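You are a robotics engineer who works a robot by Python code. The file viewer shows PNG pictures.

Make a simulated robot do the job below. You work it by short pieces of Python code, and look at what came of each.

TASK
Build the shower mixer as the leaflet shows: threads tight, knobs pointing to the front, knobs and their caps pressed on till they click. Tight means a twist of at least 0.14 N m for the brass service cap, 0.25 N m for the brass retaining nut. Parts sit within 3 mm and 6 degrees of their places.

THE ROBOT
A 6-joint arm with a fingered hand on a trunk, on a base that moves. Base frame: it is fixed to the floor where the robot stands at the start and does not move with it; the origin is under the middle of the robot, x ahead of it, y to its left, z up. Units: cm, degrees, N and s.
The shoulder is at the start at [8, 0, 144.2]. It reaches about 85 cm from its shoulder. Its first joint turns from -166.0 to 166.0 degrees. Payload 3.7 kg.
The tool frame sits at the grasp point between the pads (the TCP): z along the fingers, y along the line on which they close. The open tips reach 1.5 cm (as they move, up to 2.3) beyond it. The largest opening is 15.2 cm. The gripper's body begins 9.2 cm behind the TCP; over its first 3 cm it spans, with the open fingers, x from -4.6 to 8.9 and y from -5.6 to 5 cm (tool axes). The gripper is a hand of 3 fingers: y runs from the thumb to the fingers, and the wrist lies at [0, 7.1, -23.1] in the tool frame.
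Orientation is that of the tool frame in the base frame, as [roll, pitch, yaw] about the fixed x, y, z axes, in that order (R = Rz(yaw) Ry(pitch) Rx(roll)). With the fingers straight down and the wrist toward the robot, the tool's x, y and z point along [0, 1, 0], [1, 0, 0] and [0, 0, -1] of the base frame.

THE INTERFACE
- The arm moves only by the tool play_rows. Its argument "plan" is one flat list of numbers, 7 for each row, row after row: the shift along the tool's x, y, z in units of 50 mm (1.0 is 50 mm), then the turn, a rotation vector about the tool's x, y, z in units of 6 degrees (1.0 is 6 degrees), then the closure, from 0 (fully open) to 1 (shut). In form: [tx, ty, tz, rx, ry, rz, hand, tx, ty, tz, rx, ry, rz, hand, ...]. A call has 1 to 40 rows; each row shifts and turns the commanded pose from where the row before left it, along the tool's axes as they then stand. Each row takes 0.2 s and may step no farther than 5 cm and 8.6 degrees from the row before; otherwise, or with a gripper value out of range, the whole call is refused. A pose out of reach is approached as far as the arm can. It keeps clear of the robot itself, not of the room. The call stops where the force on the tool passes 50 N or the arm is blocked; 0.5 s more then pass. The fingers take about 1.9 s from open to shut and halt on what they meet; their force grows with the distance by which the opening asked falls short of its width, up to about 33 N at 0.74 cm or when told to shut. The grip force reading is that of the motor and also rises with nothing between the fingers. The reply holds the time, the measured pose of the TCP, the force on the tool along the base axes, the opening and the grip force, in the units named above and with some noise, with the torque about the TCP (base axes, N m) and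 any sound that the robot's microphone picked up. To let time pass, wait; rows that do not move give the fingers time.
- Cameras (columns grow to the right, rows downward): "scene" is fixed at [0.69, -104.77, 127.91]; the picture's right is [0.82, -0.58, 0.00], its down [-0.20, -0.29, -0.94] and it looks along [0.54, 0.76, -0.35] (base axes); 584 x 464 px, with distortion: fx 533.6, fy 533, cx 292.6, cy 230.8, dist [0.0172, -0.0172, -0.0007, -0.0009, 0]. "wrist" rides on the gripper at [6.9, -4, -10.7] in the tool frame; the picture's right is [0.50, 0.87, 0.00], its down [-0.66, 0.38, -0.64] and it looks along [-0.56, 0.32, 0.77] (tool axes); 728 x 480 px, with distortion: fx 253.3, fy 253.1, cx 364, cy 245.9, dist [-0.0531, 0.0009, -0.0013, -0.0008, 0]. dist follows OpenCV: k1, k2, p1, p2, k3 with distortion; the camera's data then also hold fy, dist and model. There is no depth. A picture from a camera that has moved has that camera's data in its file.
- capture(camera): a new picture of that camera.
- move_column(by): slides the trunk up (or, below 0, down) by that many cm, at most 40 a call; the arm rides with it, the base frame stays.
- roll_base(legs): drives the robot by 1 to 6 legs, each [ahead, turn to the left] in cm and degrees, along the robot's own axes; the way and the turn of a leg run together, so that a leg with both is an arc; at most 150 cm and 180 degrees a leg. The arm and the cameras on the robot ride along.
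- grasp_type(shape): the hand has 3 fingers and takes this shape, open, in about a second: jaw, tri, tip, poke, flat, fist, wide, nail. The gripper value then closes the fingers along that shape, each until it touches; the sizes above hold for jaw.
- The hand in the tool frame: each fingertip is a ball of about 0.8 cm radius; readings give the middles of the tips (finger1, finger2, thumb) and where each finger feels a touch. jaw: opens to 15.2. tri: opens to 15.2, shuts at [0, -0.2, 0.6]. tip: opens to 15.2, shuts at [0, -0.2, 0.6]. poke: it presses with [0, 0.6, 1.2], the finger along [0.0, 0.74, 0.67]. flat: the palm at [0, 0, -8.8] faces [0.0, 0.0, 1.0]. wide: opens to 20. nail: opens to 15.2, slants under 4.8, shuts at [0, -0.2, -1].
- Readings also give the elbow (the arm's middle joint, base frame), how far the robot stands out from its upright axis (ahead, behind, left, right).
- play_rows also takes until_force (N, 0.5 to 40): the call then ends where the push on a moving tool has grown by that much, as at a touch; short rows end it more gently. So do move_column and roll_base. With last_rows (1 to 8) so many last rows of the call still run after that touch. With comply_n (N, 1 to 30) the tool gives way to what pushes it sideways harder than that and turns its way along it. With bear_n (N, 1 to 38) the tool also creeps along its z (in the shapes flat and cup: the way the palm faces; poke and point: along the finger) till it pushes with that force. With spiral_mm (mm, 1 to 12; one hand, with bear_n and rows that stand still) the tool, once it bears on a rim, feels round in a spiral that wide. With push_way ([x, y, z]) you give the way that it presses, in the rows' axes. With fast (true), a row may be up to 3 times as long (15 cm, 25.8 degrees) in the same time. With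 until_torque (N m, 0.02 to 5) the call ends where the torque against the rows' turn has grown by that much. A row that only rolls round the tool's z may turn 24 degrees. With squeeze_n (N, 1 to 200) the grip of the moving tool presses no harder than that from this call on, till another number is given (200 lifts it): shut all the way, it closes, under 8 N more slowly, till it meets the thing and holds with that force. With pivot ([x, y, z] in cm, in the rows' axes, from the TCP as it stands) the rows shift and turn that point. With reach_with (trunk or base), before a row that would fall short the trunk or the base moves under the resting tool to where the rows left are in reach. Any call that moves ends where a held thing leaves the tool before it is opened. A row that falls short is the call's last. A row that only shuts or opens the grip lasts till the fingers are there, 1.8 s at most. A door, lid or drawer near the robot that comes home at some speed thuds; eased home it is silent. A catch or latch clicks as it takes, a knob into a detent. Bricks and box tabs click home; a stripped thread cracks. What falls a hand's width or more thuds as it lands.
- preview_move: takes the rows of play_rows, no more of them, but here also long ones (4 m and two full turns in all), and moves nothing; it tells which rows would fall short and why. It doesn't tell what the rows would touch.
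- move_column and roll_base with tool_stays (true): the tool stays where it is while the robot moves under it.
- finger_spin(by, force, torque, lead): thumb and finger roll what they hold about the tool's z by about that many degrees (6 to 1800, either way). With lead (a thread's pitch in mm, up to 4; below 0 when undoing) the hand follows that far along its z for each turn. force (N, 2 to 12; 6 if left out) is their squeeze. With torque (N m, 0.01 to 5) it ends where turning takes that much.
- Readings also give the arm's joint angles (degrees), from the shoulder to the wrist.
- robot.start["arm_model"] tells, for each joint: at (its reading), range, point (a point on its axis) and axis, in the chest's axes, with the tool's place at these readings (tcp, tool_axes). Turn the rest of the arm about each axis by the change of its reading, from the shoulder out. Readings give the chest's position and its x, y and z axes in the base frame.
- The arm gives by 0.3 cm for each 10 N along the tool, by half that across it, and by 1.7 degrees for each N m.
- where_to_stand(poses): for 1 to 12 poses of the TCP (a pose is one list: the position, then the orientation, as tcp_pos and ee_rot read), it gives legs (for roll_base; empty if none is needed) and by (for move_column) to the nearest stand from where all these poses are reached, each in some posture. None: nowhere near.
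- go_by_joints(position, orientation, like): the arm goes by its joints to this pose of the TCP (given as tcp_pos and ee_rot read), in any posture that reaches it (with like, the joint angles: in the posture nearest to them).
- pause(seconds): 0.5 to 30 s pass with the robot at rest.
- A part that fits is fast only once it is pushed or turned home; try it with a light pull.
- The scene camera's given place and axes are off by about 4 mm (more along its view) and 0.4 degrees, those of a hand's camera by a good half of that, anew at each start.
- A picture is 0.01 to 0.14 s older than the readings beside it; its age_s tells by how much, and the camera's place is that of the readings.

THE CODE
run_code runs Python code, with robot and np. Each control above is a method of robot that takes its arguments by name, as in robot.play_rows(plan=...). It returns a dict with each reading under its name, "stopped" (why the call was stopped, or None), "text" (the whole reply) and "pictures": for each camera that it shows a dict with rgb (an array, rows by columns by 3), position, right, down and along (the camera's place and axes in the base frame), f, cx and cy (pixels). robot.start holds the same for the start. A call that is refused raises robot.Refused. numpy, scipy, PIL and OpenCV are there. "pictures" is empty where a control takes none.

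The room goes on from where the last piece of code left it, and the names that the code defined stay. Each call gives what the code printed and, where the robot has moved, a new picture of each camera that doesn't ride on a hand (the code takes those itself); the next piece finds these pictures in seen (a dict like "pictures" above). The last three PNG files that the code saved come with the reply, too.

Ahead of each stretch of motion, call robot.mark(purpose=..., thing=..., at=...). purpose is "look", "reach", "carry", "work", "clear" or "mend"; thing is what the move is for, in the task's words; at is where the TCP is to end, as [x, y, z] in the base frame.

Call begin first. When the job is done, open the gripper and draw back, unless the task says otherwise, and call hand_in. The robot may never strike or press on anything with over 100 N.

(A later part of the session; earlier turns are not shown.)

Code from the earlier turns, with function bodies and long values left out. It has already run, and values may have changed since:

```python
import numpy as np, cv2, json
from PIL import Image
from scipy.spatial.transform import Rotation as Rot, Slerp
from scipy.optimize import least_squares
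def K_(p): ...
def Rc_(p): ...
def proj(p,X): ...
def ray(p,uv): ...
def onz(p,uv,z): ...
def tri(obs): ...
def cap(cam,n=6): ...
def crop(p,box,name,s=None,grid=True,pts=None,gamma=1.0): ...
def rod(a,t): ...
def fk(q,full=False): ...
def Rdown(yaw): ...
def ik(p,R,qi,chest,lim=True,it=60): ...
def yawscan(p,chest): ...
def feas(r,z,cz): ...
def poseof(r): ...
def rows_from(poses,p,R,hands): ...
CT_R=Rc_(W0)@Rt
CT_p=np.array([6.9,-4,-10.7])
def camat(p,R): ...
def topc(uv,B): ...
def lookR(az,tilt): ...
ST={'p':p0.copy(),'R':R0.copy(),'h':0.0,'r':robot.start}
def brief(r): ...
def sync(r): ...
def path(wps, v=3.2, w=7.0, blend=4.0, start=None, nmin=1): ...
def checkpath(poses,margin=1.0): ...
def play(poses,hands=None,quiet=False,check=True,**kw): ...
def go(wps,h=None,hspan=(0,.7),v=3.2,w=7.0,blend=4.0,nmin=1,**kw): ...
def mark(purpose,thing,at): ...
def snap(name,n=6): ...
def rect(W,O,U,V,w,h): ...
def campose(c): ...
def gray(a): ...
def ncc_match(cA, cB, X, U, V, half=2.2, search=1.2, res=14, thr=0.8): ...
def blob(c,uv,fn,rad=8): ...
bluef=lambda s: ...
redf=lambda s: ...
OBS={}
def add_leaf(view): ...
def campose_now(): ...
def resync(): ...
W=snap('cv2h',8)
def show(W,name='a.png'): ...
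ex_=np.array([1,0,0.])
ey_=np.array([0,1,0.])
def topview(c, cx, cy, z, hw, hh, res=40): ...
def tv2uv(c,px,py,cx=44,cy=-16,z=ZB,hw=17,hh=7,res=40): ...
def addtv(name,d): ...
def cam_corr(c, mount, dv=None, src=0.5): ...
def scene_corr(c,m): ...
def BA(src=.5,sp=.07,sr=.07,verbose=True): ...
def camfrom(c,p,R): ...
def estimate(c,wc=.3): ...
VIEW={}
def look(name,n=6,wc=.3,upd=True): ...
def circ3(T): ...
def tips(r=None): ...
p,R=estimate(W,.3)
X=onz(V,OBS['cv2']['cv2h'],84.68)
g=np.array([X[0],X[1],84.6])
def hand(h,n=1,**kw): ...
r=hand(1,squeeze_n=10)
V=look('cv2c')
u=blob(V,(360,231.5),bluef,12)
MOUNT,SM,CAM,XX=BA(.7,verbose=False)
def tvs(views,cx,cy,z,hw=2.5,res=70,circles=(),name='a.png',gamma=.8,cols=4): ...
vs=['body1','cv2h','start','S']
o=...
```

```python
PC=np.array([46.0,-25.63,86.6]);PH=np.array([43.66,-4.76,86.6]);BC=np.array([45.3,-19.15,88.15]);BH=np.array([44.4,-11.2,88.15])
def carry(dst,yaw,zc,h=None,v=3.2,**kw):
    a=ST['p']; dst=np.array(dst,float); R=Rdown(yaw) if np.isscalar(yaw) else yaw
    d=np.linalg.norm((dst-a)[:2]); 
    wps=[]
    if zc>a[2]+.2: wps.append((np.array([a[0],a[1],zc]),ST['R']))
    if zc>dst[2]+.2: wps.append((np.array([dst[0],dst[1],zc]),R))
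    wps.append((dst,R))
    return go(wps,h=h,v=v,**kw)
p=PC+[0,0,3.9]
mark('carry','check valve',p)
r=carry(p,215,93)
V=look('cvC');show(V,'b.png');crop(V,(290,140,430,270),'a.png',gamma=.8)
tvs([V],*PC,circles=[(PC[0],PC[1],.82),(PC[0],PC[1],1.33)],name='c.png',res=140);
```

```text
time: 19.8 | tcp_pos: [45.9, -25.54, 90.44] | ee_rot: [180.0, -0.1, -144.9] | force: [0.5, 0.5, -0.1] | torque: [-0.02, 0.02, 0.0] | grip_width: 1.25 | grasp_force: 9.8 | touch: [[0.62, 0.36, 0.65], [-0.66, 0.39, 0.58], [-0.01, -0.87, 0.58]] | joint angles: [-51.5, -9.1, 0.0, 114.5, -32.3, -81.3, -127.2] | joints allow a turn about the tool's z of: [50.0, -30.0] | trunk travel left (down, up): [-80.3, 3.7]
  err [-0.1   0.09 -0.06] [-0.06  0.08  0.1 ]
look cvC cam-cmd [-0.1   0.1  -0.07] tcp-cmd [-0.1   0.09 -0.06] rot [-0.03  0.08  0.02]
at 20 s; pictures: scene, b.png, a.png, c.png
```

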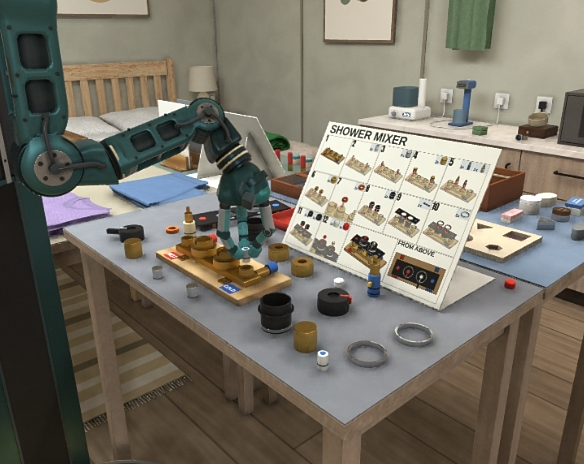

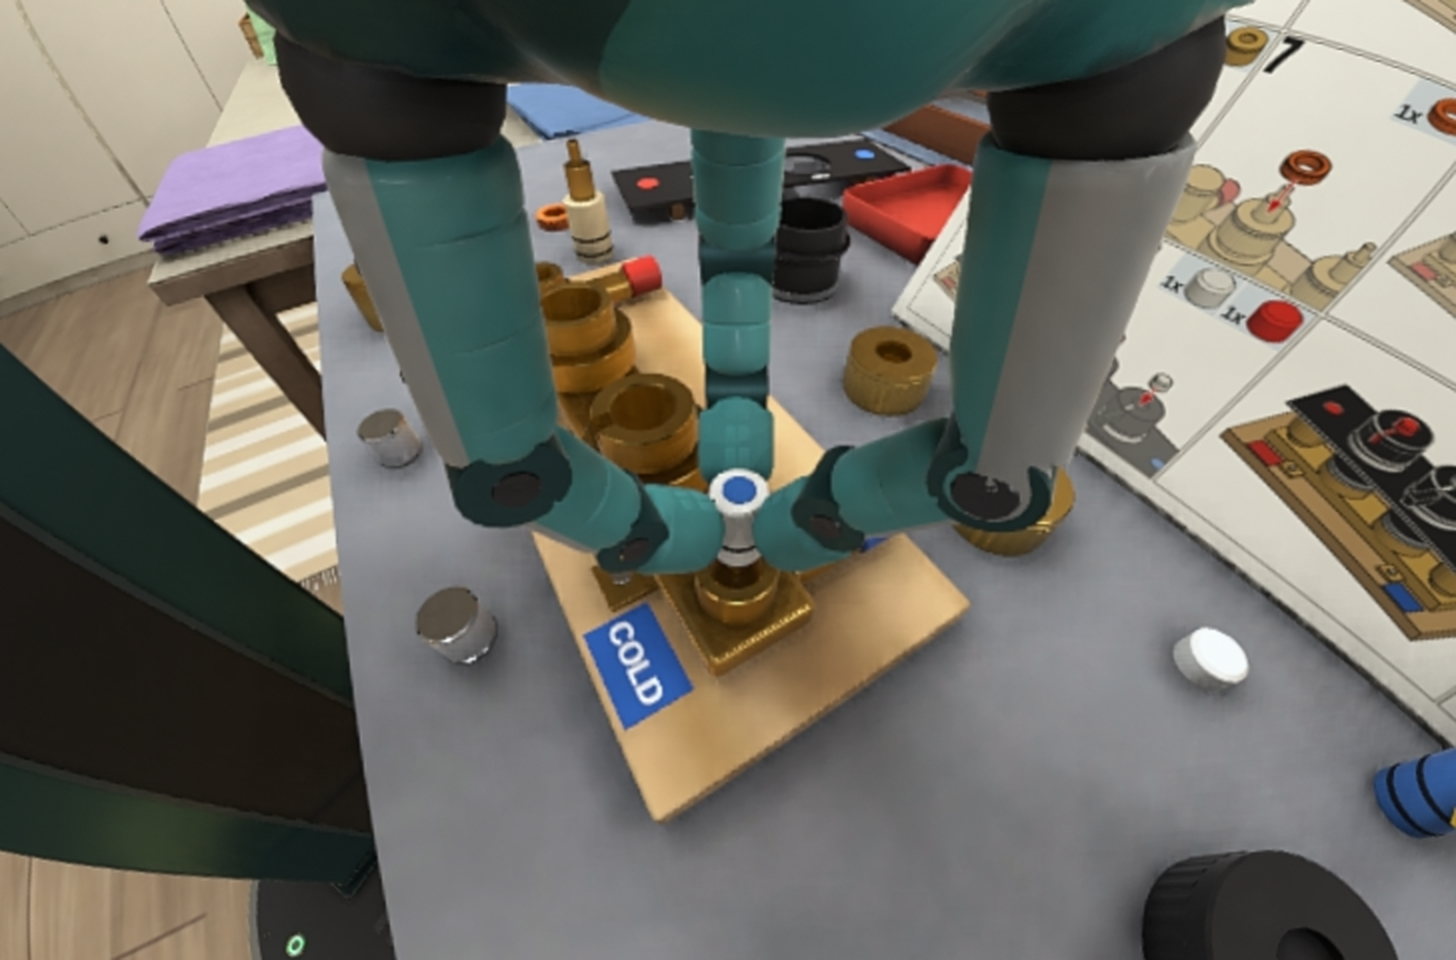

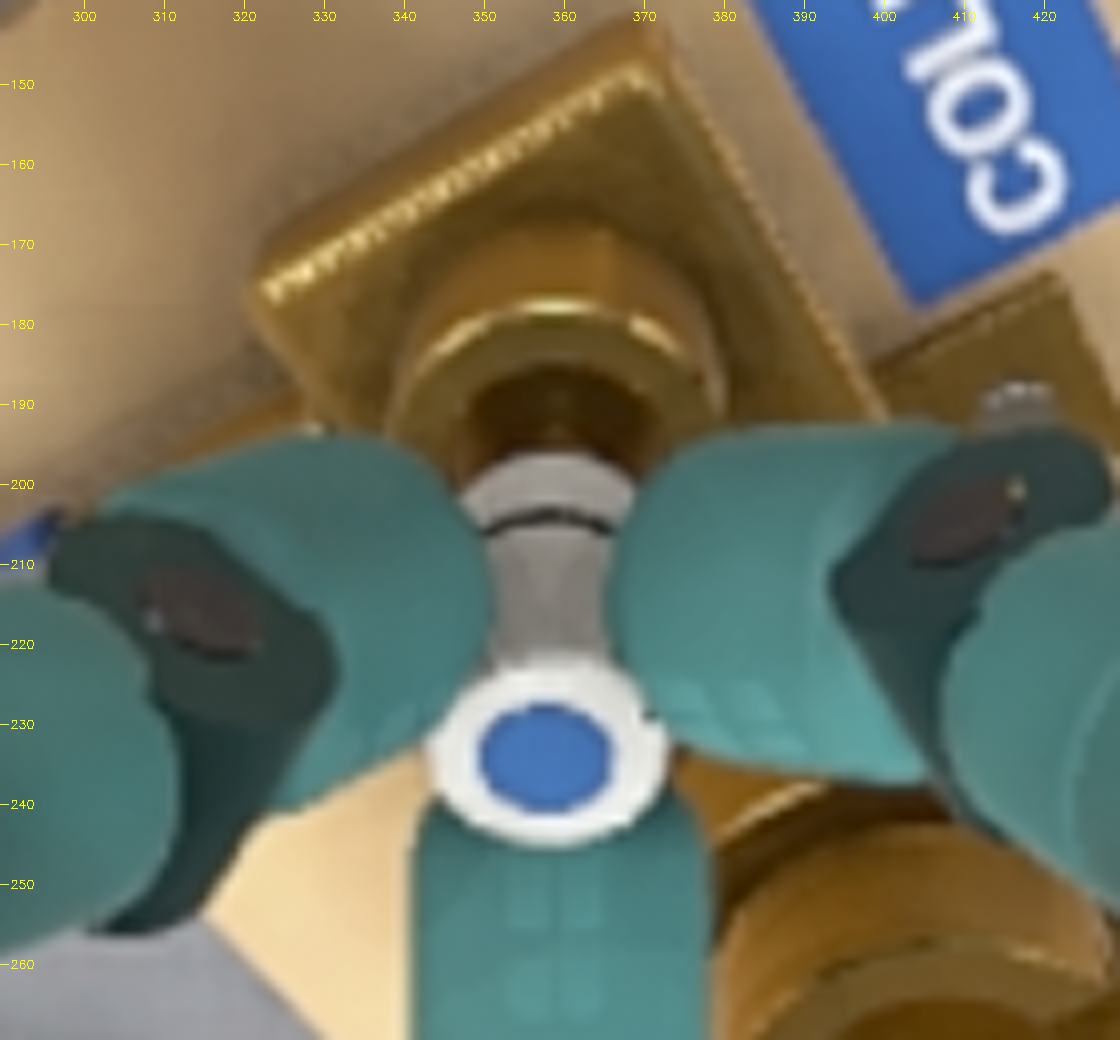

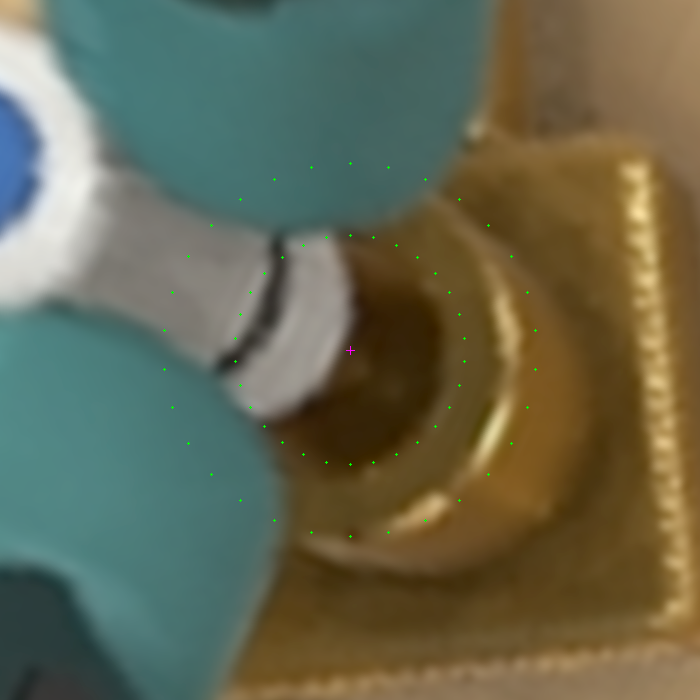

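```python
from scipy.ndimage import map_coordinates, gaussian_filter1d
def edges(c,X,rad,angs,span=.3,sign=0,fn=None,minG=1.5):
    im=c['rgb'].astype(float); g=im.mean(2) if fn is None else fn(im)
    g=np.log(g+12)*100 if fn is None else g
    out=[]; rs=np.linspace(rad-span,rad+span,41)
    for a in angs:
        prof=0
        for da in(-3,0,3):
            d=np.array([np.cos(np.radians(a+da)),np.sin(np.radians(a+da)),0]); q=proj(c,np.array(X)+rs[:,None]*d)
            prof=prof+map_coordinates(g,[q[:,1],q[:,0]],order=3,mode='nearest')/3
        d=np.array([np.cos(np.radians(a)),np.sin(np.radians(a)),0])
        gr=gaussian_filter1d(prof,1.5,order=1); s=np.abs(gr) if sign==0 else sign*gr
        k=np.argmax(s)
        if 1<k<39 and s[k]>minG*.1:
            kk=k+.5*(s[k-1]-s[k+1])/(s[k-1]-2*s[k]+s[k+1]); out.append(proj(c,np.array(X)+np.interp(kk,np.arange(41),rs)*d)[0])
    return np.array(out)
def fitcirc(obs,X,rad,freez=False,freer=True):
    def un(x): return np.array([x[0],x[1],x[3] if freez else X[2]]),(x[2] if freer else rad)
    def f(x):
        C,r_=un(x); return np.concatenate([np.linalg.norm((np.atleast_2d(onz(c,uv,C[2]))-C)[:,:2],axis=1)-r_ for c,uv in obs]+[[1e-4*(x[2]-rad),1e-4*(x[3]-X[2])]])
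    s=least_squares(f,[X[0],X[1],rad,X[2]],loss='soft_l1',f_scale=.02); C,r_=un(s.x)
    return C,round(float(r_),3),round(float(np.median(np.abs(s.fun))),3)
def add_board(view,ref='body1'):
    k=0; c=VIEW[view] if view in VIEW else CAM[view]
    for n in('cold1','cold2','cold3','cold4','coldc','hotc','brdFR'):
        if view in OBS[n]: continue
        X=onz(CAM[ref],OBS[n][ref],XX[n][2])
        m=ncc_match(CAM[ref],c,X,ex_,ey_,half=1.3 if n[-1]=='c' else .6,search=.5,res=30,thr=.85)
        if m is not None: OBS[n][view]=m[0];k+=1
    print(view,'board feats',k)
add_board('cvC'); add_leaf('cvC')
OBS['pblue']['cvC']=blob(V,(727-432,479-77.5),bluef,7)
MOUNT,SM,CAM,XX=BA(.7)
e1=edges(CAM['cvC'],PC+[-.09,.16,0],.82,range(165,335,8),.2,1)
e2=edges(CAM['body1'],PC,.82,range(70,190,8),.2,1)
e3=edges(CAM['start'],PC,.82,range(150,370,8),.25,1)
print(fitcirc([(CAM['cvC'],e1)],PC,.82),fitcirc([(CAM['cvC'],e1),(CAM['body1'],e2),(CAM['start'],e3)],PC,.82,True))
for nm,X,rad,a1,a2 in(('BC',BC,1.25,list(range(-150,165,8)),list(range(-150,165,8))),('BH',BH,1.45,list(range(-150,165,8)),list(range(-150,165,8))),('PH',PH,.82,range(0,360,8),[])):
    ob=[(CAM['body1'],edges(CAM['body1'],X,rad,a1,.25,1))]
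    if len(a2): ob.append((CAM['cvC'],edges(CAM['cvC'],X,rad,a2,.3,1)))
    print(nm,fitcirc(ob,X,rad,len(ob)>1))
tvs(['cvC','body1'],*BC,circles=[(BC[0],BC[1],1.25)],res=140);
```

```text
cvC board feats 5
cvC 3
cost 20.6 n 81 mount [ 0.02  0.28  0.29 -0.16  0.19 -0.2 ] sd [0.05 0.06 0.12 0.07 0.09 0.08] scene [-0.42 -0.21  0.27  0.21  0.48 -0.2 ]
   base1 [-0.   -0.01 -0.02 -0.01  0.02  0.01] rms 0.07 6
   body1 [-0.03  0.01  0.02  0.04 -0.   -0.  ] rms 0.11 11
   cv2g [-0.01  0.05  0.01  0.   -0.   -0.  ] rms 0.03 2
   cv2h [-0.    0.   -0.02 -0.02 -0.03 -0.03] rms 0.19 9
   cvC [ 0.01 -0.05 -0.05 -0.04  0.04  0.06] rms 0.2 9
   leaf [ 0.03  0.    0.05  0.   -0.02  0.  ] rms 0.07 23
   start [ 0.   -0.01  0.   -0.   -0.01 -0.03] rms 0.17 12
(array([ 45.84, -25.63,  86.6 ]), 0.762, 0.033) (array([ 45.9 , -25.56,  86.61]), 0.853, 0.013)
BC (array([ 45.21, -19.11,  88.15]), 1.206, 0.02)
BH (array([ 44.36, -11.16,  88.13]), 1.417, 0.031)
PH (array([43.61, -4.72, 86.6 ]), 0.816, 0.017)
at 20 s; pictures: a.png
```

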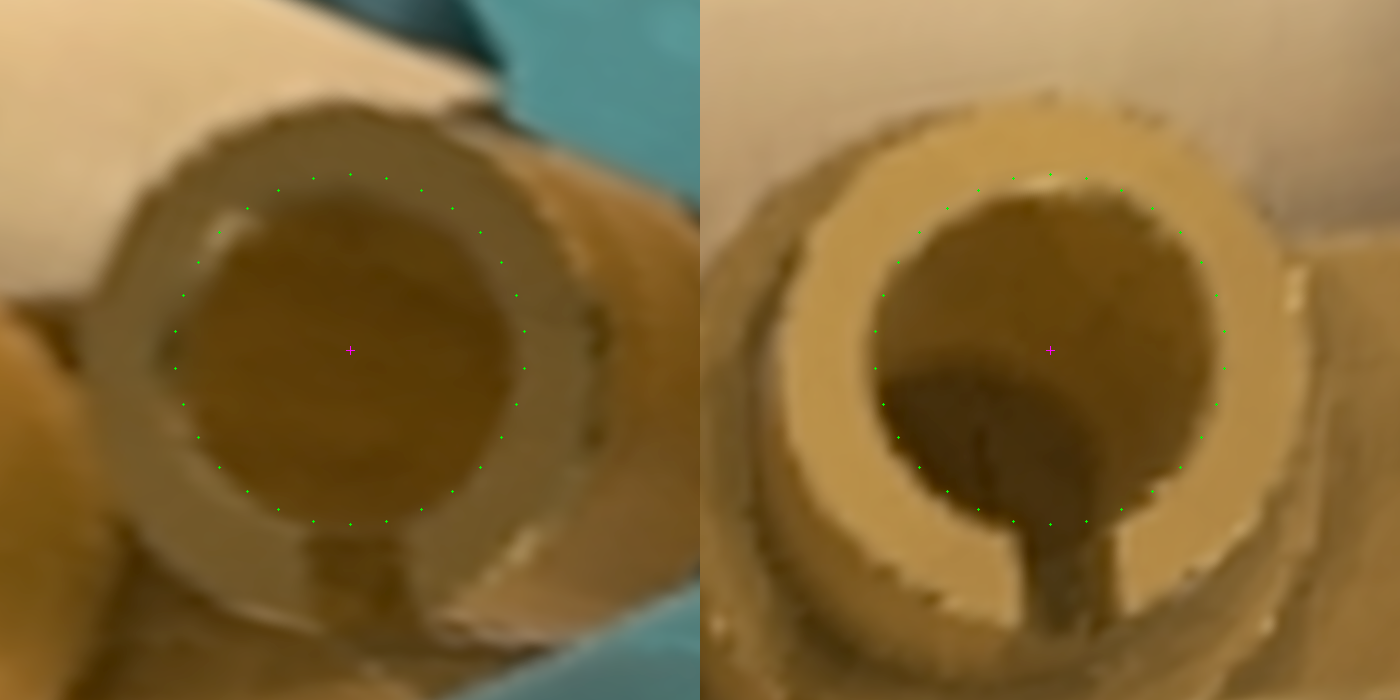

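```python
PC=np.array([45.9,-25.56,86.6]);PH=np.array([43.61,-4.72,86.6]);BC=np.array([45.21,-19.11,88.15]);BH=np.array([44.35,-11.16,88.15])
def usecam(name):
    ST['p'],ST['R']=[a.copy() for a in CAM[name]['tool']]; VIEW[name]=CAM[name]; return CAM[name]
V=usecam('cvC')
u=blob(V,(358,234),bluef,12);off=onz(V,u,ST['p'][2]+.1)-ST['p'];print(ST['p'],off)
t=PC-off*[1,1,0]
mark('carry','check valve',[t[0],t[1],88.1])
r=go([([t[0],t[1],89.6],Rdown(215)),([t[0],t[1],88.1],Rdown(215))],v=.5,blend=.3,until_force=4)
V=look('cvC2');crop(V,(290,140,430,270),'a.png',gamma=.8)
```

```text
[ 45.91 -25.59  90.38] [ 0.02 -0.    0.1 ]
time: 21.7 | tcp_pos: [45.95, -25.6, 88.18] | ee_rot: [180.0, -0.1, -144.9] | force: [0.9, 1.1, -0.8] | torque: [-0.03, -0.02, -0.02] | grip_width: 1.25 | grasp_force: 10.1 | touch: [[0.64, 0.41, 0.56], [-0.76, 0.4, 0.57], [-0.05, -0.81, 0.5]] | joint angles: [-51.4, -9.6, 0.0, 109.9, -32.7, -76.9, -124.4] | joints allow a turn about the tool's z of: [60.0, -30.0] | trunk travel left (down, up): [-80.3, 3.7]
  err [ 0.07 -0.04  0.08] [-0.06  0.08  0.1 ]
look cvC2 cam-cmd [-0.08 -0.05 -0.  ] tcp-cmd [ 0.07 -0.04  0.08] rot [-0.    0.06  0.05]
at 22 s; pictures: scene, a.png
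```

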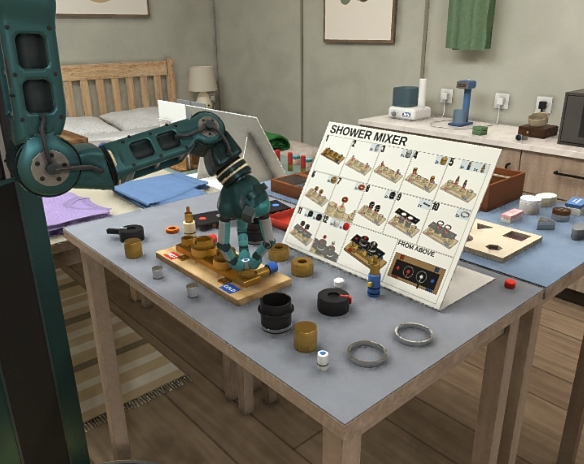

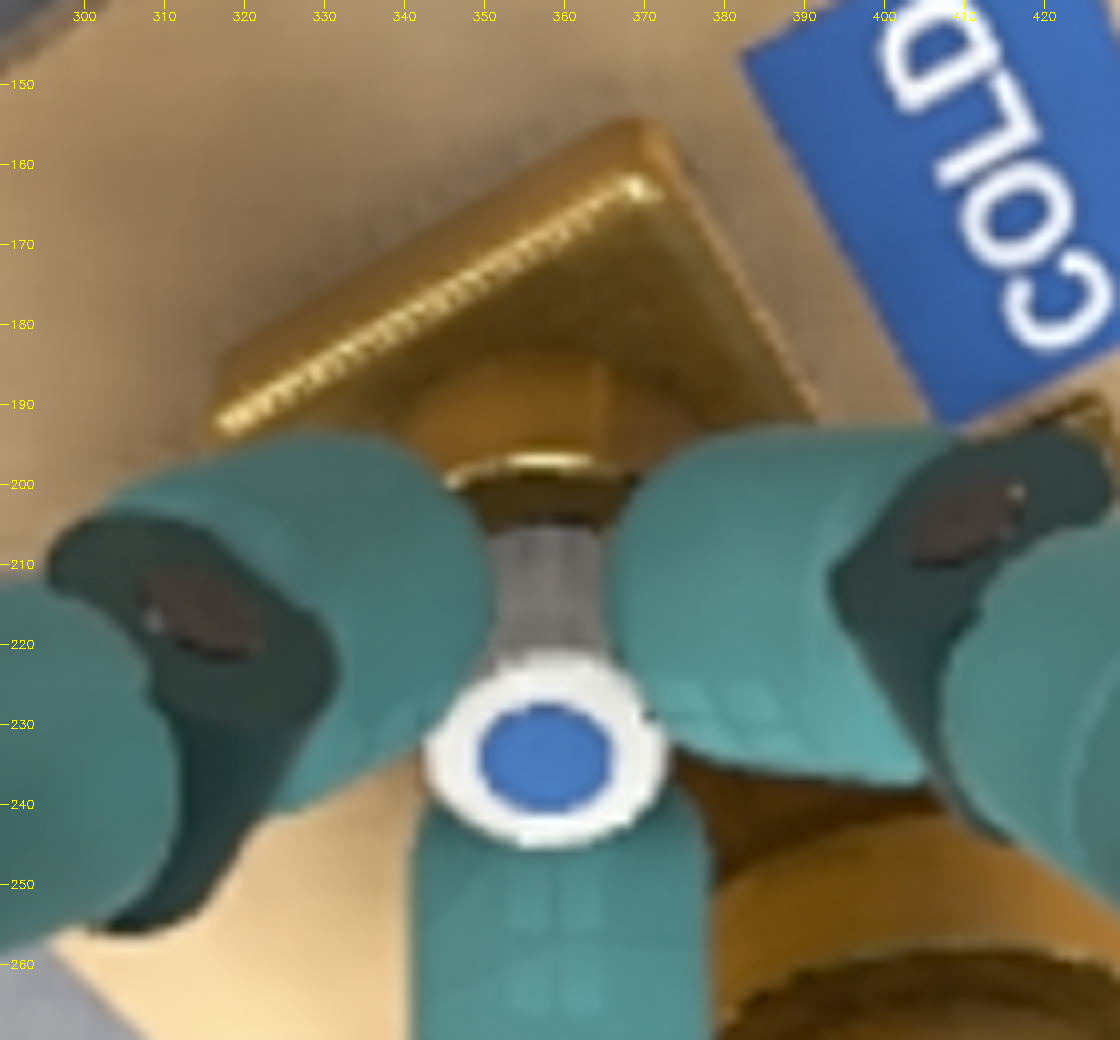

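```python
def down(d,step=.15,**kw):
    n=max(1,int(np.ceil(abs(d)/step))); a=ST['p'].copy(); R=ST['R']
    return play([(a-np.array([0,0,d*(i+1)/n]),R) for i in range(n)],**kw)
def H(w): return float(1-w/15.2)
mark('carry','check valve',ST['p']-[0,0,.3])
r=down(.45,until_force=3)
V=look('cvC3',wc=0);u=blob(V,(358,234),bluef,12);print(u)
mark('clear','check valve',ST['p'])
r=hand(H(2.8))
V=look('cvC4');crop(V,(290,140,430,270),'a.png',gamma=.8)
```

```text
time: 22.7 | tcp_pos: [45.97, -25.59, 88.16] | ee_rot: [180.0, -0.1, -144.9] | force: [0.9, -0.7, 0.9] | torque: [-0.03, 0.0, 0.0] | grip_width: 1.26 | grasp_force: 9.8 | touch: [[0.58, 0.41, 0.56], [-0.71, 0.35, 0.65], [0.0, -0.84, 0.46]] | joint angles: [-51.4, -9.6, 0.0, 109.8, -32.7, -76.9, -124.4] | joints allow a turn about the tool's z of: [60.0, -30.0] | trunk travel left (down, up): [-80.3, 3.7] | stopped in row 3: the force on the tool changed by as much as was asked; the commanded pose now lies on the row's line, as far along as the tool got
  err [0.11 0.   0.49] [-0.06  0.02  0.05]
look cvC3 cam-cmd [-0.14 -0.02 -0.08] tcp-cmd [0. 0. 0.] rot [ 0.05  0.01 -0.02]
[357.83 234.49]
time: 23.9 | tcp_pos: [45.95, -25.58, 88.13] | ee_rot: [180.0, -0.1, -144.9] | force: [-0.5, 0.2, -0.5] | mean force: [0.09, -0.16, 0.66] | torque: [0.0, 0.01, 0.02] | grip_width: 2.88 | grasp_force: 0.1 | joint angles: [-51.5, -9.6, 0.0, 109.8, -32.7, -76.9, -124.3] | joints allow a turn about the tool's z of: [60.0, -30.0] | trunk travel left (down, up): [-80.3, 3.7]
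  err [0.07 0.02 0.02] [-0.05 -0.01  0.02]
look cvC4 cam-cmd [-0.08  0.   -0.06] tcp-cmd [0.07 0.02 0.02] rot [-0. -0. -0.]
at 24 s; pictures: scene, a.png
```

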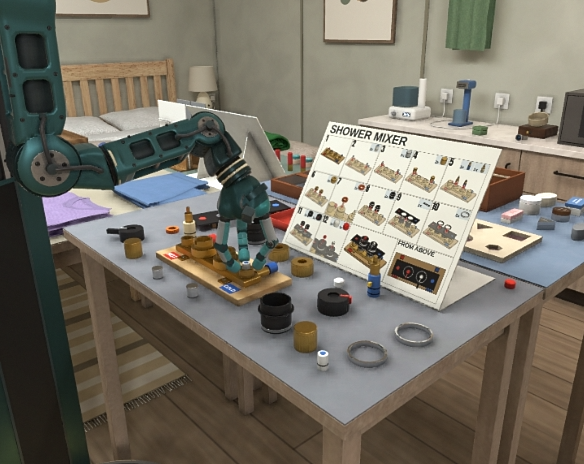

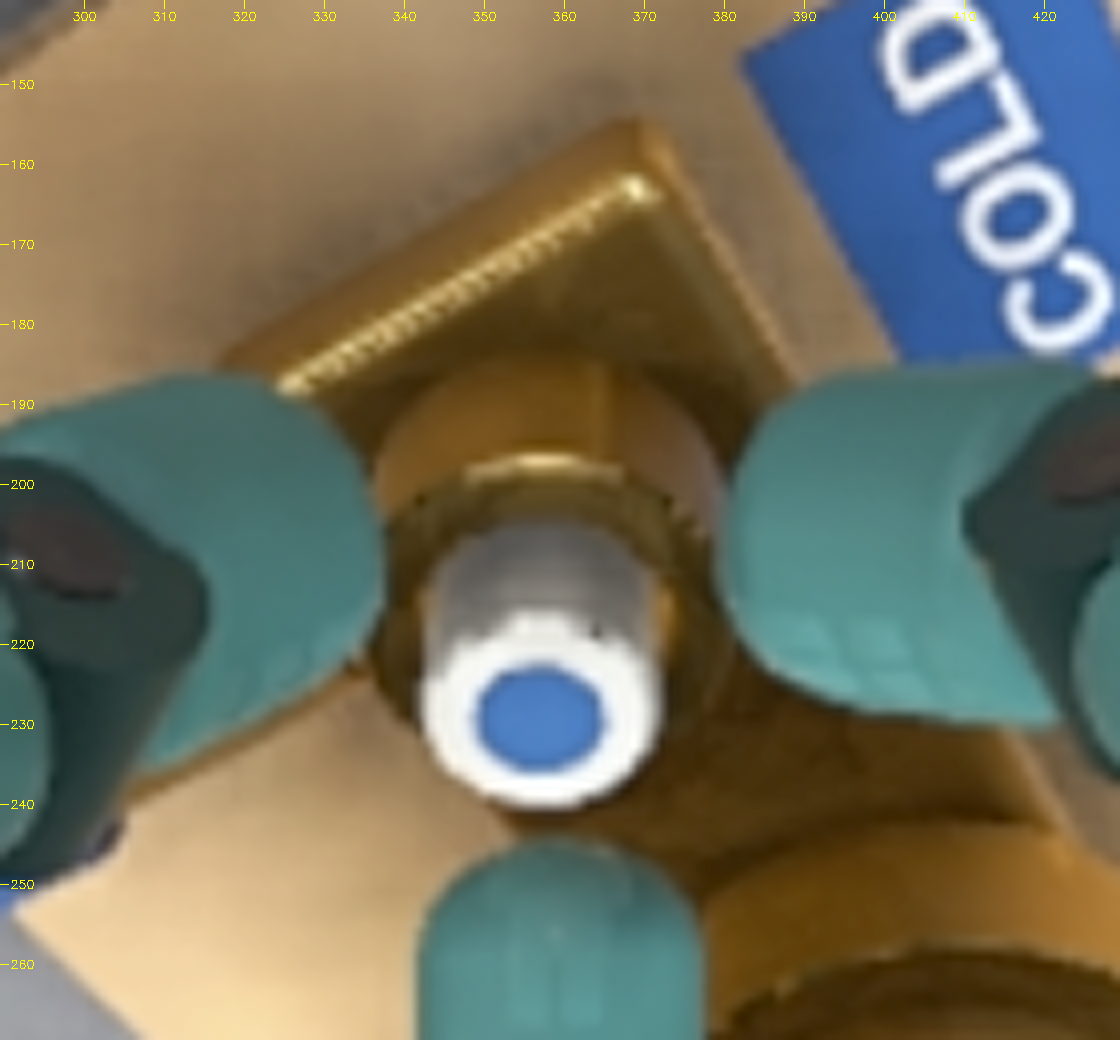

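```python
def onaxis(c,uv,xy):
    d=ray(c,uv);o=c['position'];t=((np.array(xy[:2])-o[:2])@d[:2])/(d[:2]@d[:2]);P=o+t*d;return P[2],np.cross(d[:2]/np.linalg.norm(d[:2]),P[:2]-np.array(xy[:2]))
u=blob(V,(357,229),bluef,12);print(onaxis(V,u,PC))
o=[np.hstack([tvs([v],X[0],X[1],z,hw=1.6,res=110,circles=[(X[0],X[1],.82)],name=None,gamma=.55) for z in(85.6,85.3,85.0,84.7)]) for v,X in(('body1',PH),('cvC',PC))]
Image.fromarray(np.vstack(o)).save('a.png')
```

```text
(np.float64(87.70096784951002), array(-0.04))
at 24 s; pictures: a.png
```

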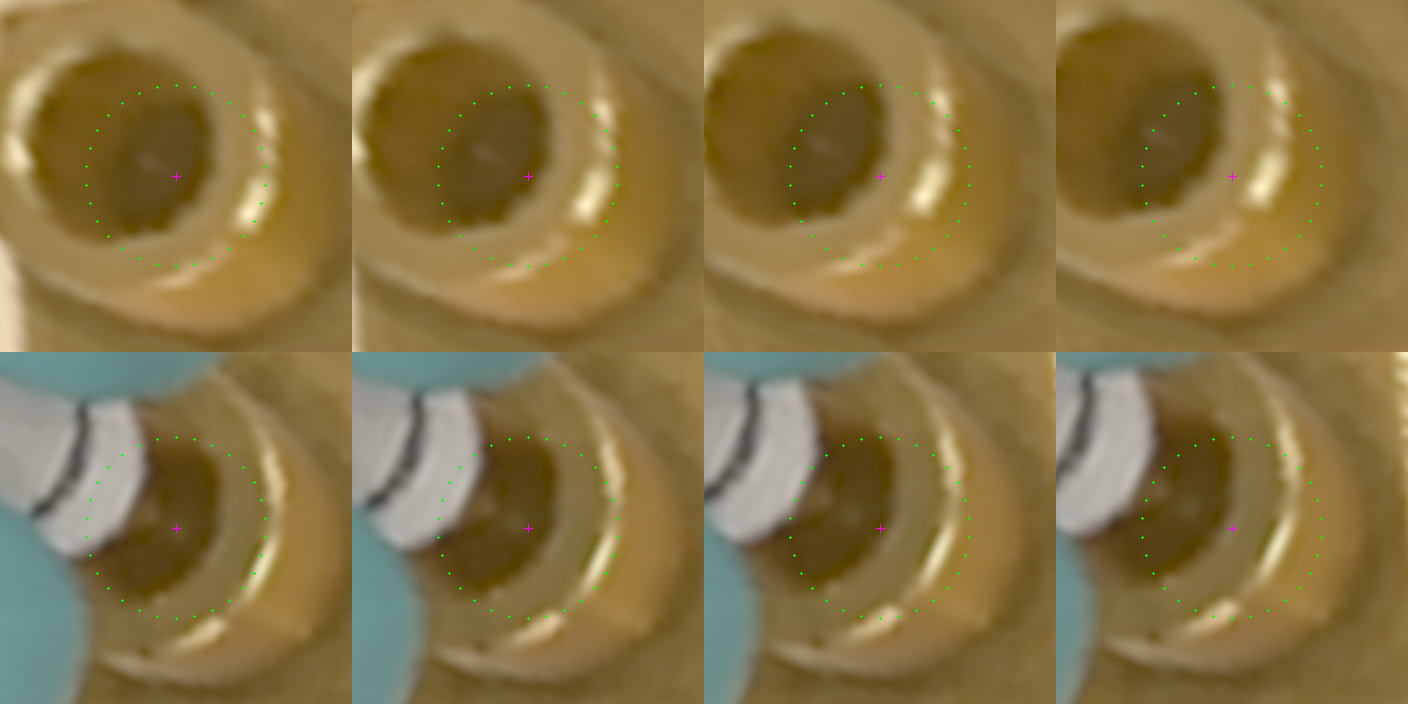

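```python
print(XX['cv1'])
g=np.array([XX['cv1'][0],XX['cv1'][1],84.55])
mark('reach','check valve',g)
r=go([(ST['p']+[0,0,3.2],ST['R']),([g[0],g[1],90.],Rdown(172)),(g,Rdown(172))],blend=3)
V=look('cv1g',n=3);u=blob(V,(359,233),bluef,12);d=onz(V,u,84.68)-ST['p'];print(d)
assert np.linalg.norm(d[:2])<.35
r=hand(1,squeeze_n=10);tips()
p=PH+[0,0,3.8]
mark('carry','check valve',p)
r=carry(p,245,93.2)
V=look('cvH');crop(V,(290,140,430,270),'a.png',gamma=.8);show(V,'b.png')
add_board('cvH');add_leaf('cvH')
tvs([V],*PH,circles=[(PH[0],PH[1],.82),(PH[0],PH[1],1.33)],name='c.png',res=140);
```

```text
[ 41.66 -53.9   84.59]
time: 26.9 | tcp_pos: [41.54, -53.97, 84.6] | ee_rot: [-179.9, 0.0, 172.1] | force: [-0.5, 0.0, 0.3] | torque: [0.02, 0.0, 0.01] | grip_width: 2.89 | grasp_force: 0.0 | joint angles: [-3.9, 12.3, 0.0, 76.8, -33.1, -64.9, -121.8] | joints allow a turn about the tool's z of: [310.0, -30.0] | trunk travel left (down, up): [-80.3, 3.7]
  err [-0.12 -0.07  0.05] [-0.1   0.01  0.1 ]
look cv1g cam-cmd [-0.14 -0.06 -0.07] tcp-cmd [-0.12 -0.07  0.05] rot [-0.09 -0.08  0.07]
[ 0.04 -0.01  0.15]
time: 28.2 | tcp_pos: [41.53, -53.93, 84.58] | ee_rot: [-179.9, 0.0, 172.2] | force: [-0.3, -0.5, -0.2] | mean force: [0.05, -0.05, 0.32] | torque: [0.02, 0.02, 0.0] | grip_width: 1.4 | grasp_force: 10.1 | touch: [[0.48, 0.37, 0.55], [-0.83, 0.44, 0.41], [-0.09, -0.79, 0.55]] | joint angles: [-4.0, 12.2, 0.0, 76.8, -33.2, -64.8, -121.8] | joints allow a turn about the tool's z of: [310.0, -30.0] | trunk travel left (down, up): [-80.3, 3.7]
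  err [-0.04  0.01  0.05] [-0.01  0.09  0.13]
tips [[1.09, 0.6, 0.53], [-1.19, 0.7, 0.54], [0.0, -1.4, 0.51]] centre [-0.08 -0.06] dia 1.09
time: 32.7 | tcp_pos: [43.68, -4.46, 90.47] | ee_rot: [179.9, -0.1, -115.0] | force: [0.2, -0.8, -0.6] | torque: [0.0, 0.04, 0.01] | grip_width: 1.36 | grasp_force: 10.5 | touch: [[0.46, 0.32, 0.56], [-0.82, 0.49, 0.53], [0.01, -0.76, 0.45]] | joint angles: [-94.4, -4.9, 0.0, 110.3, -36.5, -88.3, -116.8] | joints allow a turn about the tool's z of: [40.0, -50.0] | trunk travel left (down, up): [-80.3, 3.7]
  err [0.07 0.26 0.07] [-0.05  0.13 -0.  ]
look cvH cam-cmd [ 0.08  0.12 -0.07] tcp-cmd [0.07 0.26 0.07] rot [0.02 0.07 0.04]
cvH board feats 1
cvH 0
at 33 s; pictures: scene, a.png, b.png, c.png
```

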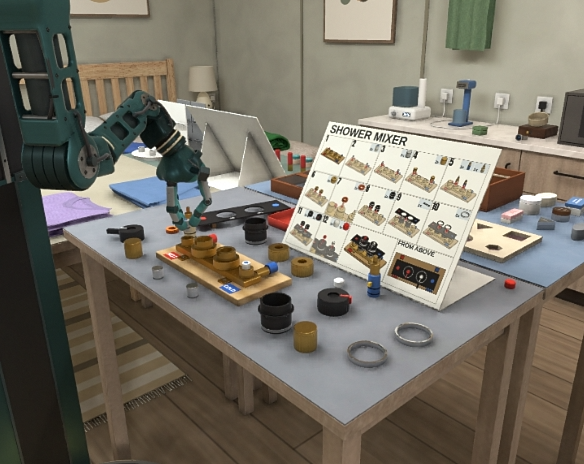

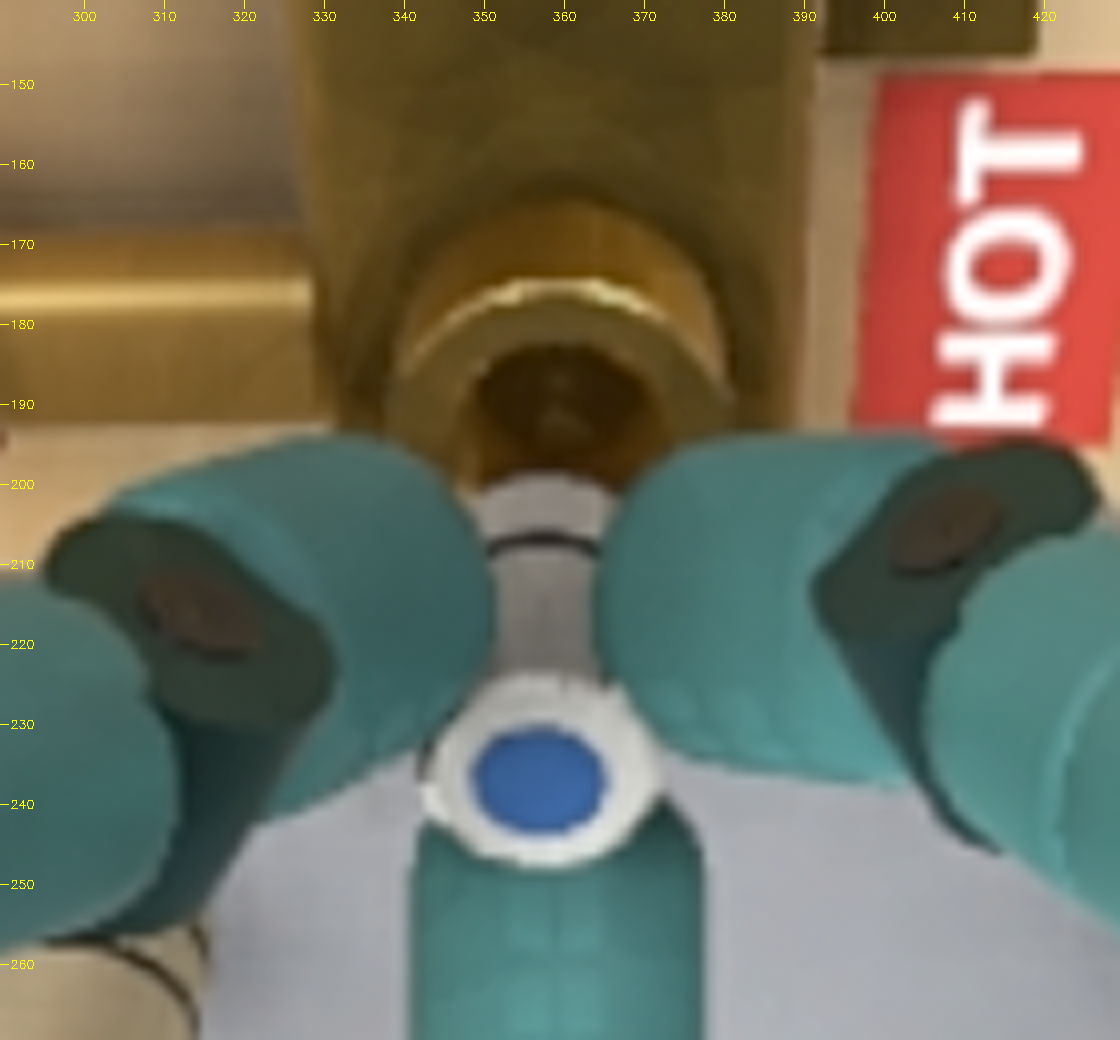

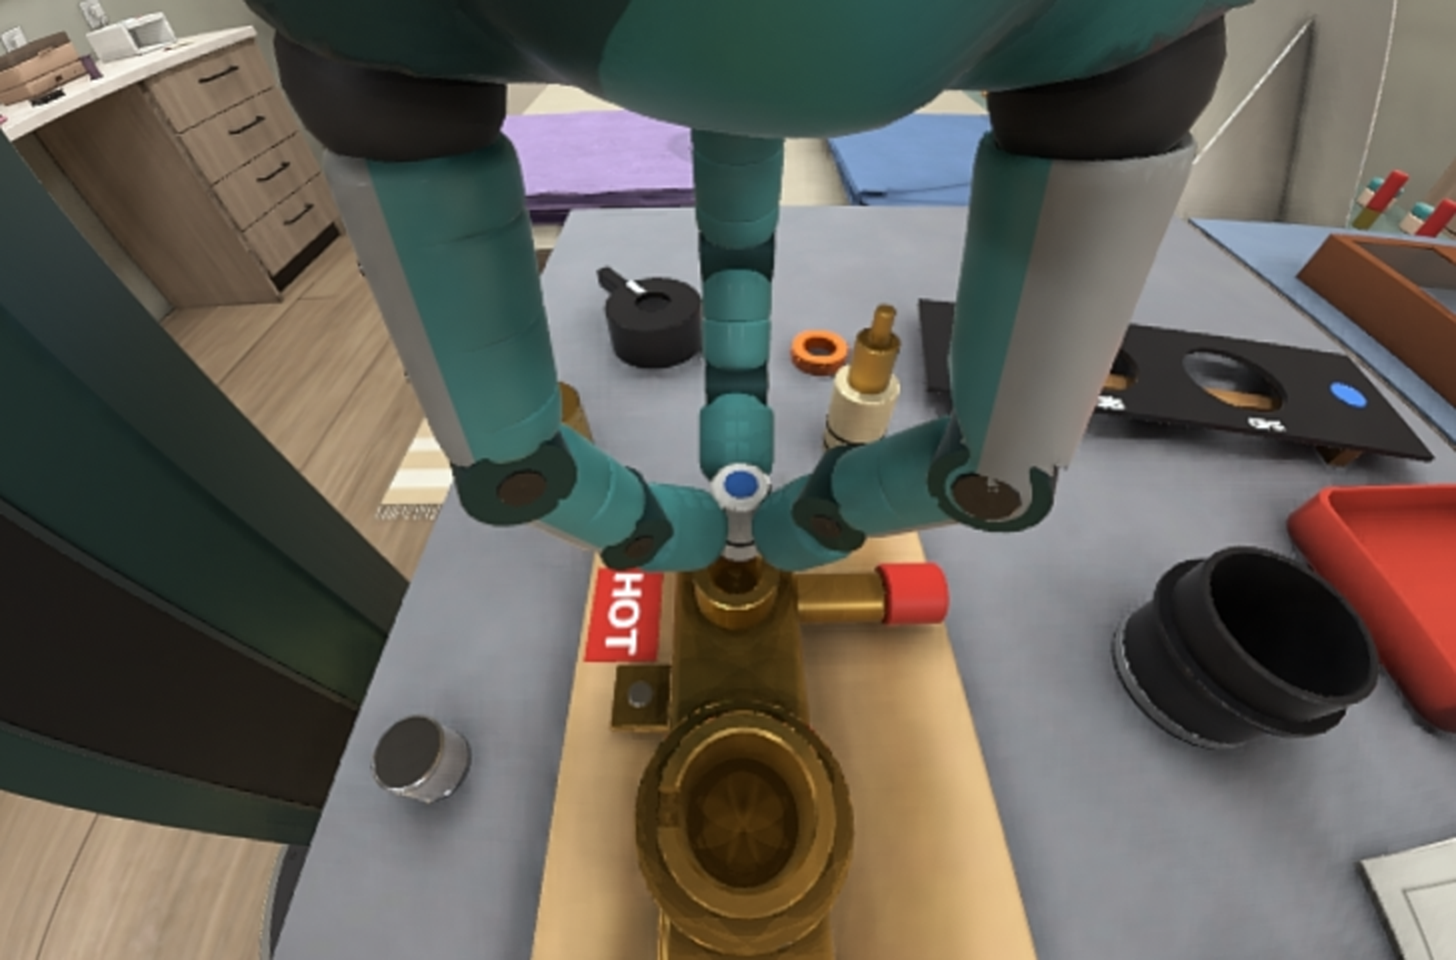

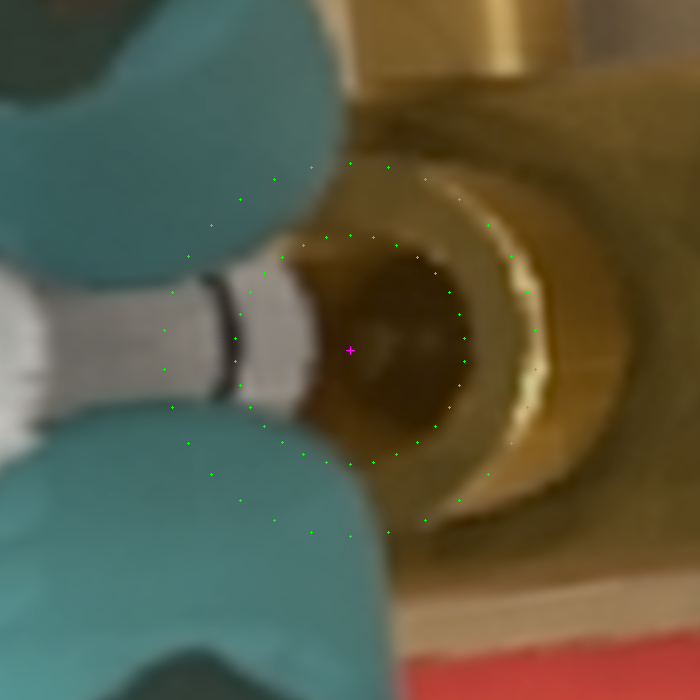

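```python
e=edges(V,PH,.82,range(180,372,8),.2,1);C=fitcirc([(V,e)],PH,.83,freer=False);print(C)
u=blob(V,(357,237),bluef,12);off=onz(V,u,ST['p'][2]+.15)-ST['p'];print(ST['p'],off)
t=C[0]-off*[1,1,0]
mark('carry','check valve',[t[0],t[1],88.1])
r=go([([t[0],t[1],89.6],Rdown(245)),([t[0],t[1],88.1],Rdown(245))],v=.5,blend=.3,until_force=4)
V=look('cvH2',n=3)
if ST['p'][2]<88.4:
    mark('clear','check valve',ST['p'])
    r=hand(H(3.4))
    V=look('cvH3');u=blob(V,(357,229),bluef,12);print(onaxis(V,u,PH))
crop(V,(290,140,430,270),'a.png',gamma=.8)
o=[tvs(['cvH','cvC','S'],35.1,-10.2,83.8,name=None,hw=2.5,res=80,cols=3),tvs(['cvC','cv2h','S'],37.0,-22.2,83.8,name=None,hw=2.5,res=80,cols=3)]
Image.fromarray(np.vstack(o)).save('b.png')
```

```text
(array([43.63, -4.76, 86.6 ]), 0.83, 0.018)
[43.66 -4.6  90.39] [0.04 0.17 0.15]
time: 34.4 | tcp_pos: [43.8, -4.72, 88.9] | ee_rot: [180.0, 0.1, -115.2] | force: [-0.7, 1.0, 0.3] | torque: [0.05, 0.04, 0.04] | grip_width: 1.35 | grasp_force: 10.2 | touch: [[0.48, 0.25, 0.6], [-0.87, 0.34, 0.58], [0.04, -0.79, 0.57]] | joint angles: [-93.8, -5.6, 0.0, 107.8, -36.6, -85.4, -115.1] | joints allow a turn about the tool's z of: [50.0, -50.0] | trunk travel left (down, up): [-80.3, 3.7] | stopped in row 6: the force on the tool changed by as much as was asked; the commanded pose now lies on the row's line, as far along as the tool got
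  err [0.21 0.2  0.8 ] [ 0.09 -0.04 -0.2 ]
look cvH2 cam-cmd [-0.18 -0.19 -0.07] tcp-cmd [0. 0. 0.] rot [0.02 0.02 0.  ]
at 34 s; pictures: scene, a.png, b.png
```

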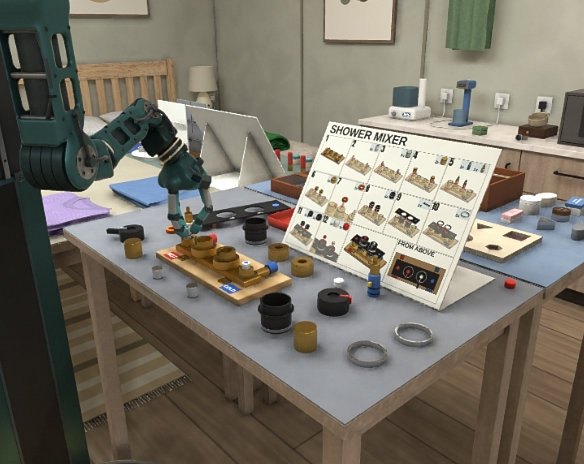

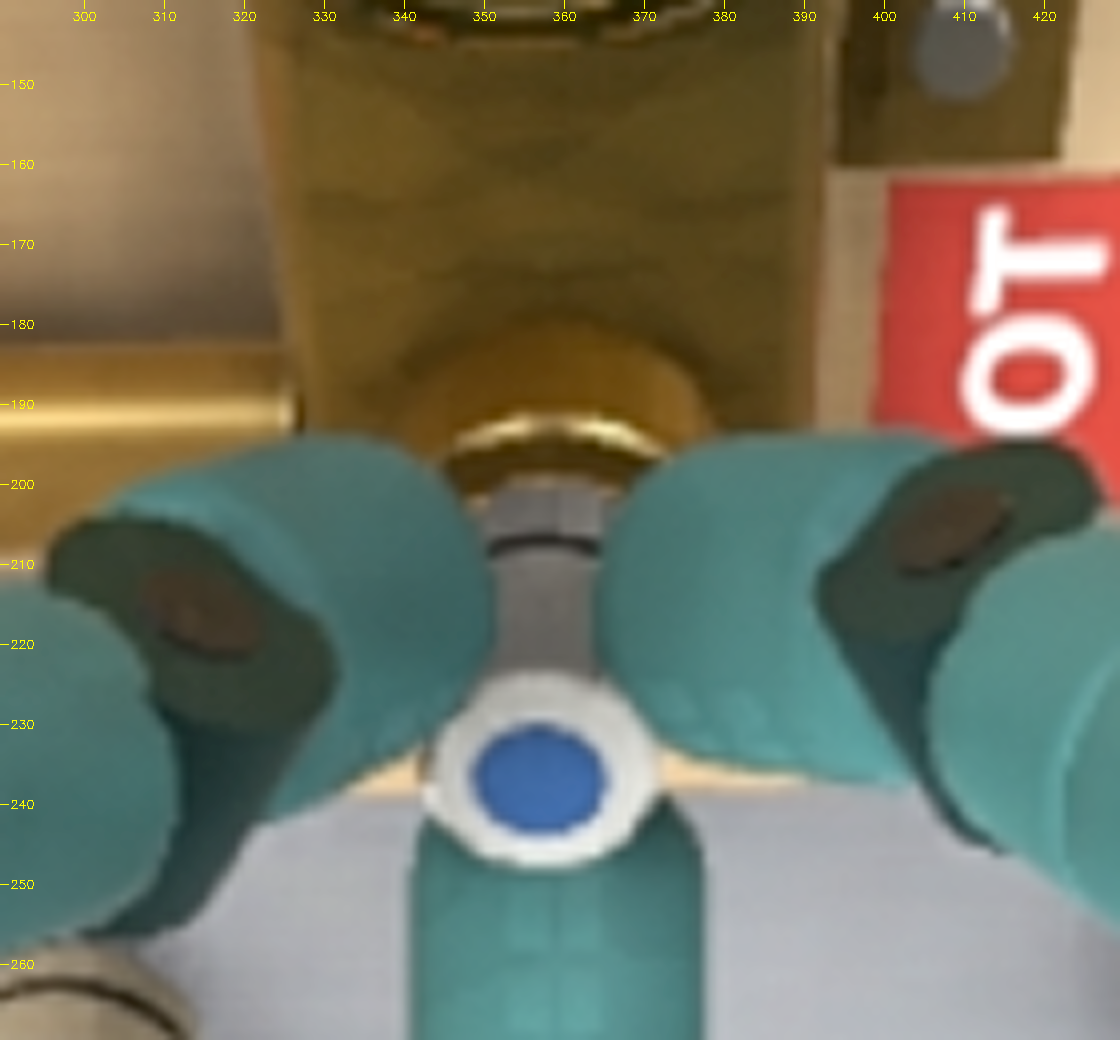

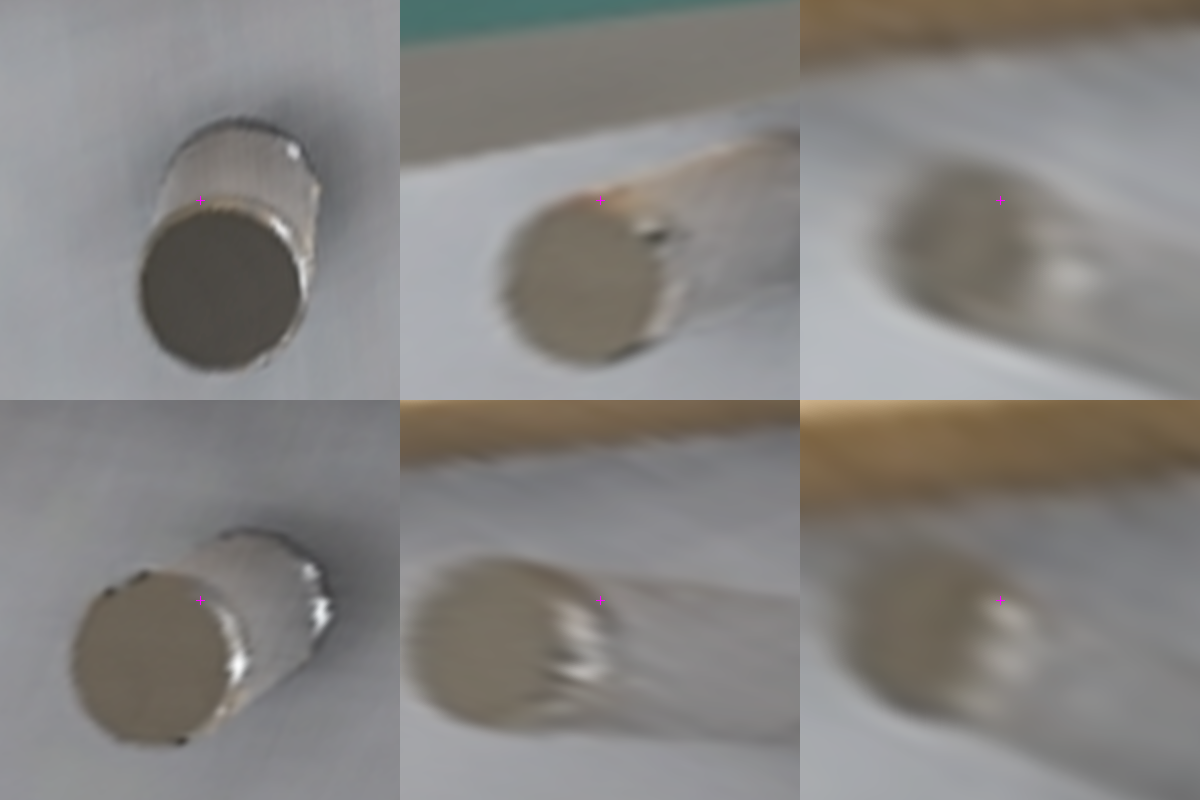

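```python
mark('carry','check valve',[ST['p'][0],ST['p'][1],88.15])
r=down(ST['p'][2]-88.1,step=.25,until_force=7)
V=look('cvH2',n=3)
if ST['p'][2]<88.4:
    mark('clear','check valve',ST['p'])
    r=hand(H(3.4))
    V=look('cvH3');u=blob(V,(357,229),bluef,12);print(onaxis(V,u,PH))
crop(V,(290,140,430,270),'a.png',gamma=.8)
ZT=82.0
F1=np.array([34.15,-10.4,84.0]);F2=np.array([36.4,-21.55,84.0])
for nm,X,vs in(('F1',F1,('cvH','cvC')),('F2',F2,('cvC','cv2h'))):
    ob=[(VIEW[v] if v not in CAM else CAM[v],) for v in vs]
    ob=[(c[0],edges(c[0],X,1.0,range(0,360,10),.35,1)) for c in ob]
    print(nm,fitcirc(ob,X,1.0,True))
```

```text
time: 35.7 | tcp_pos: [43.63, -4.78, 88.2] | ee_rot: [180.0, 0.0, -115.2] | force: [-0.7, 0.9, 1.3] | torque: [-0.01, -0.04, 0.02] | grip_width: 1.36 | grasp_force: 10.2 | touch: [[0.52, 0.37, 0.57], [-0.76, 0.29, 0.55], [0.04, -0.84, 0.51]] | joint angles: [-94.0, -5.6, 0.0, 106.2, -36.7, -84.2, -114.1] | joints allow a turn about the tool's z of: [50.0, -50.0] | trunk travel left (down, up): [-80.3, 3.7]
  err [-0.09  0.03  0.1 ] [-0.11  0.02 -0.  ]
look cvH2 cam-cmd [-0.01  0.01  0.09] tcp-cmd [-0.09  0.03  0.1 ] rot [-0.09  0.03  0.03]
time: 37.1 | tcp_pos: [43.65, -4.79, 88.2] | ee_rot: [-179.9, 0.0, -115.2] | force: [0.2, -0.3, 0.2] | mean force: [-0.45, 0.07, -0.02] | torque: [-0.01, 0.02, -0.03] | grip_width: 3.34 | grasp_force: 0.1 | joint angles: [-94.0, -5.6, 0.0, 106.2, -36.8, -84.2, -114.1] | joints allow a turn about the tool's z of: [50.0, -50.0] | trunk travel left (down, up): [-80.3, 3.7]
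  err [-0.04  0.01  0.04] [-0.07 -0.1  -0.03]
look cvH3 cam-cmd [ 0.04 -0.01  0.02] tcp-cmd [-0.04  0.01  0.04] rot [-0.04 -0.02 -0.  ]
(np.float64(87.81354991571345), array(-0.01))
F1 (array([ 34.22, -10.49,  84.18]), 0.985, 0.022)
F2 (array([ 36.38, -21.88,  84.2 ]), 1.037, 0.038)
at 37 s; pictures: scene, a.png
```

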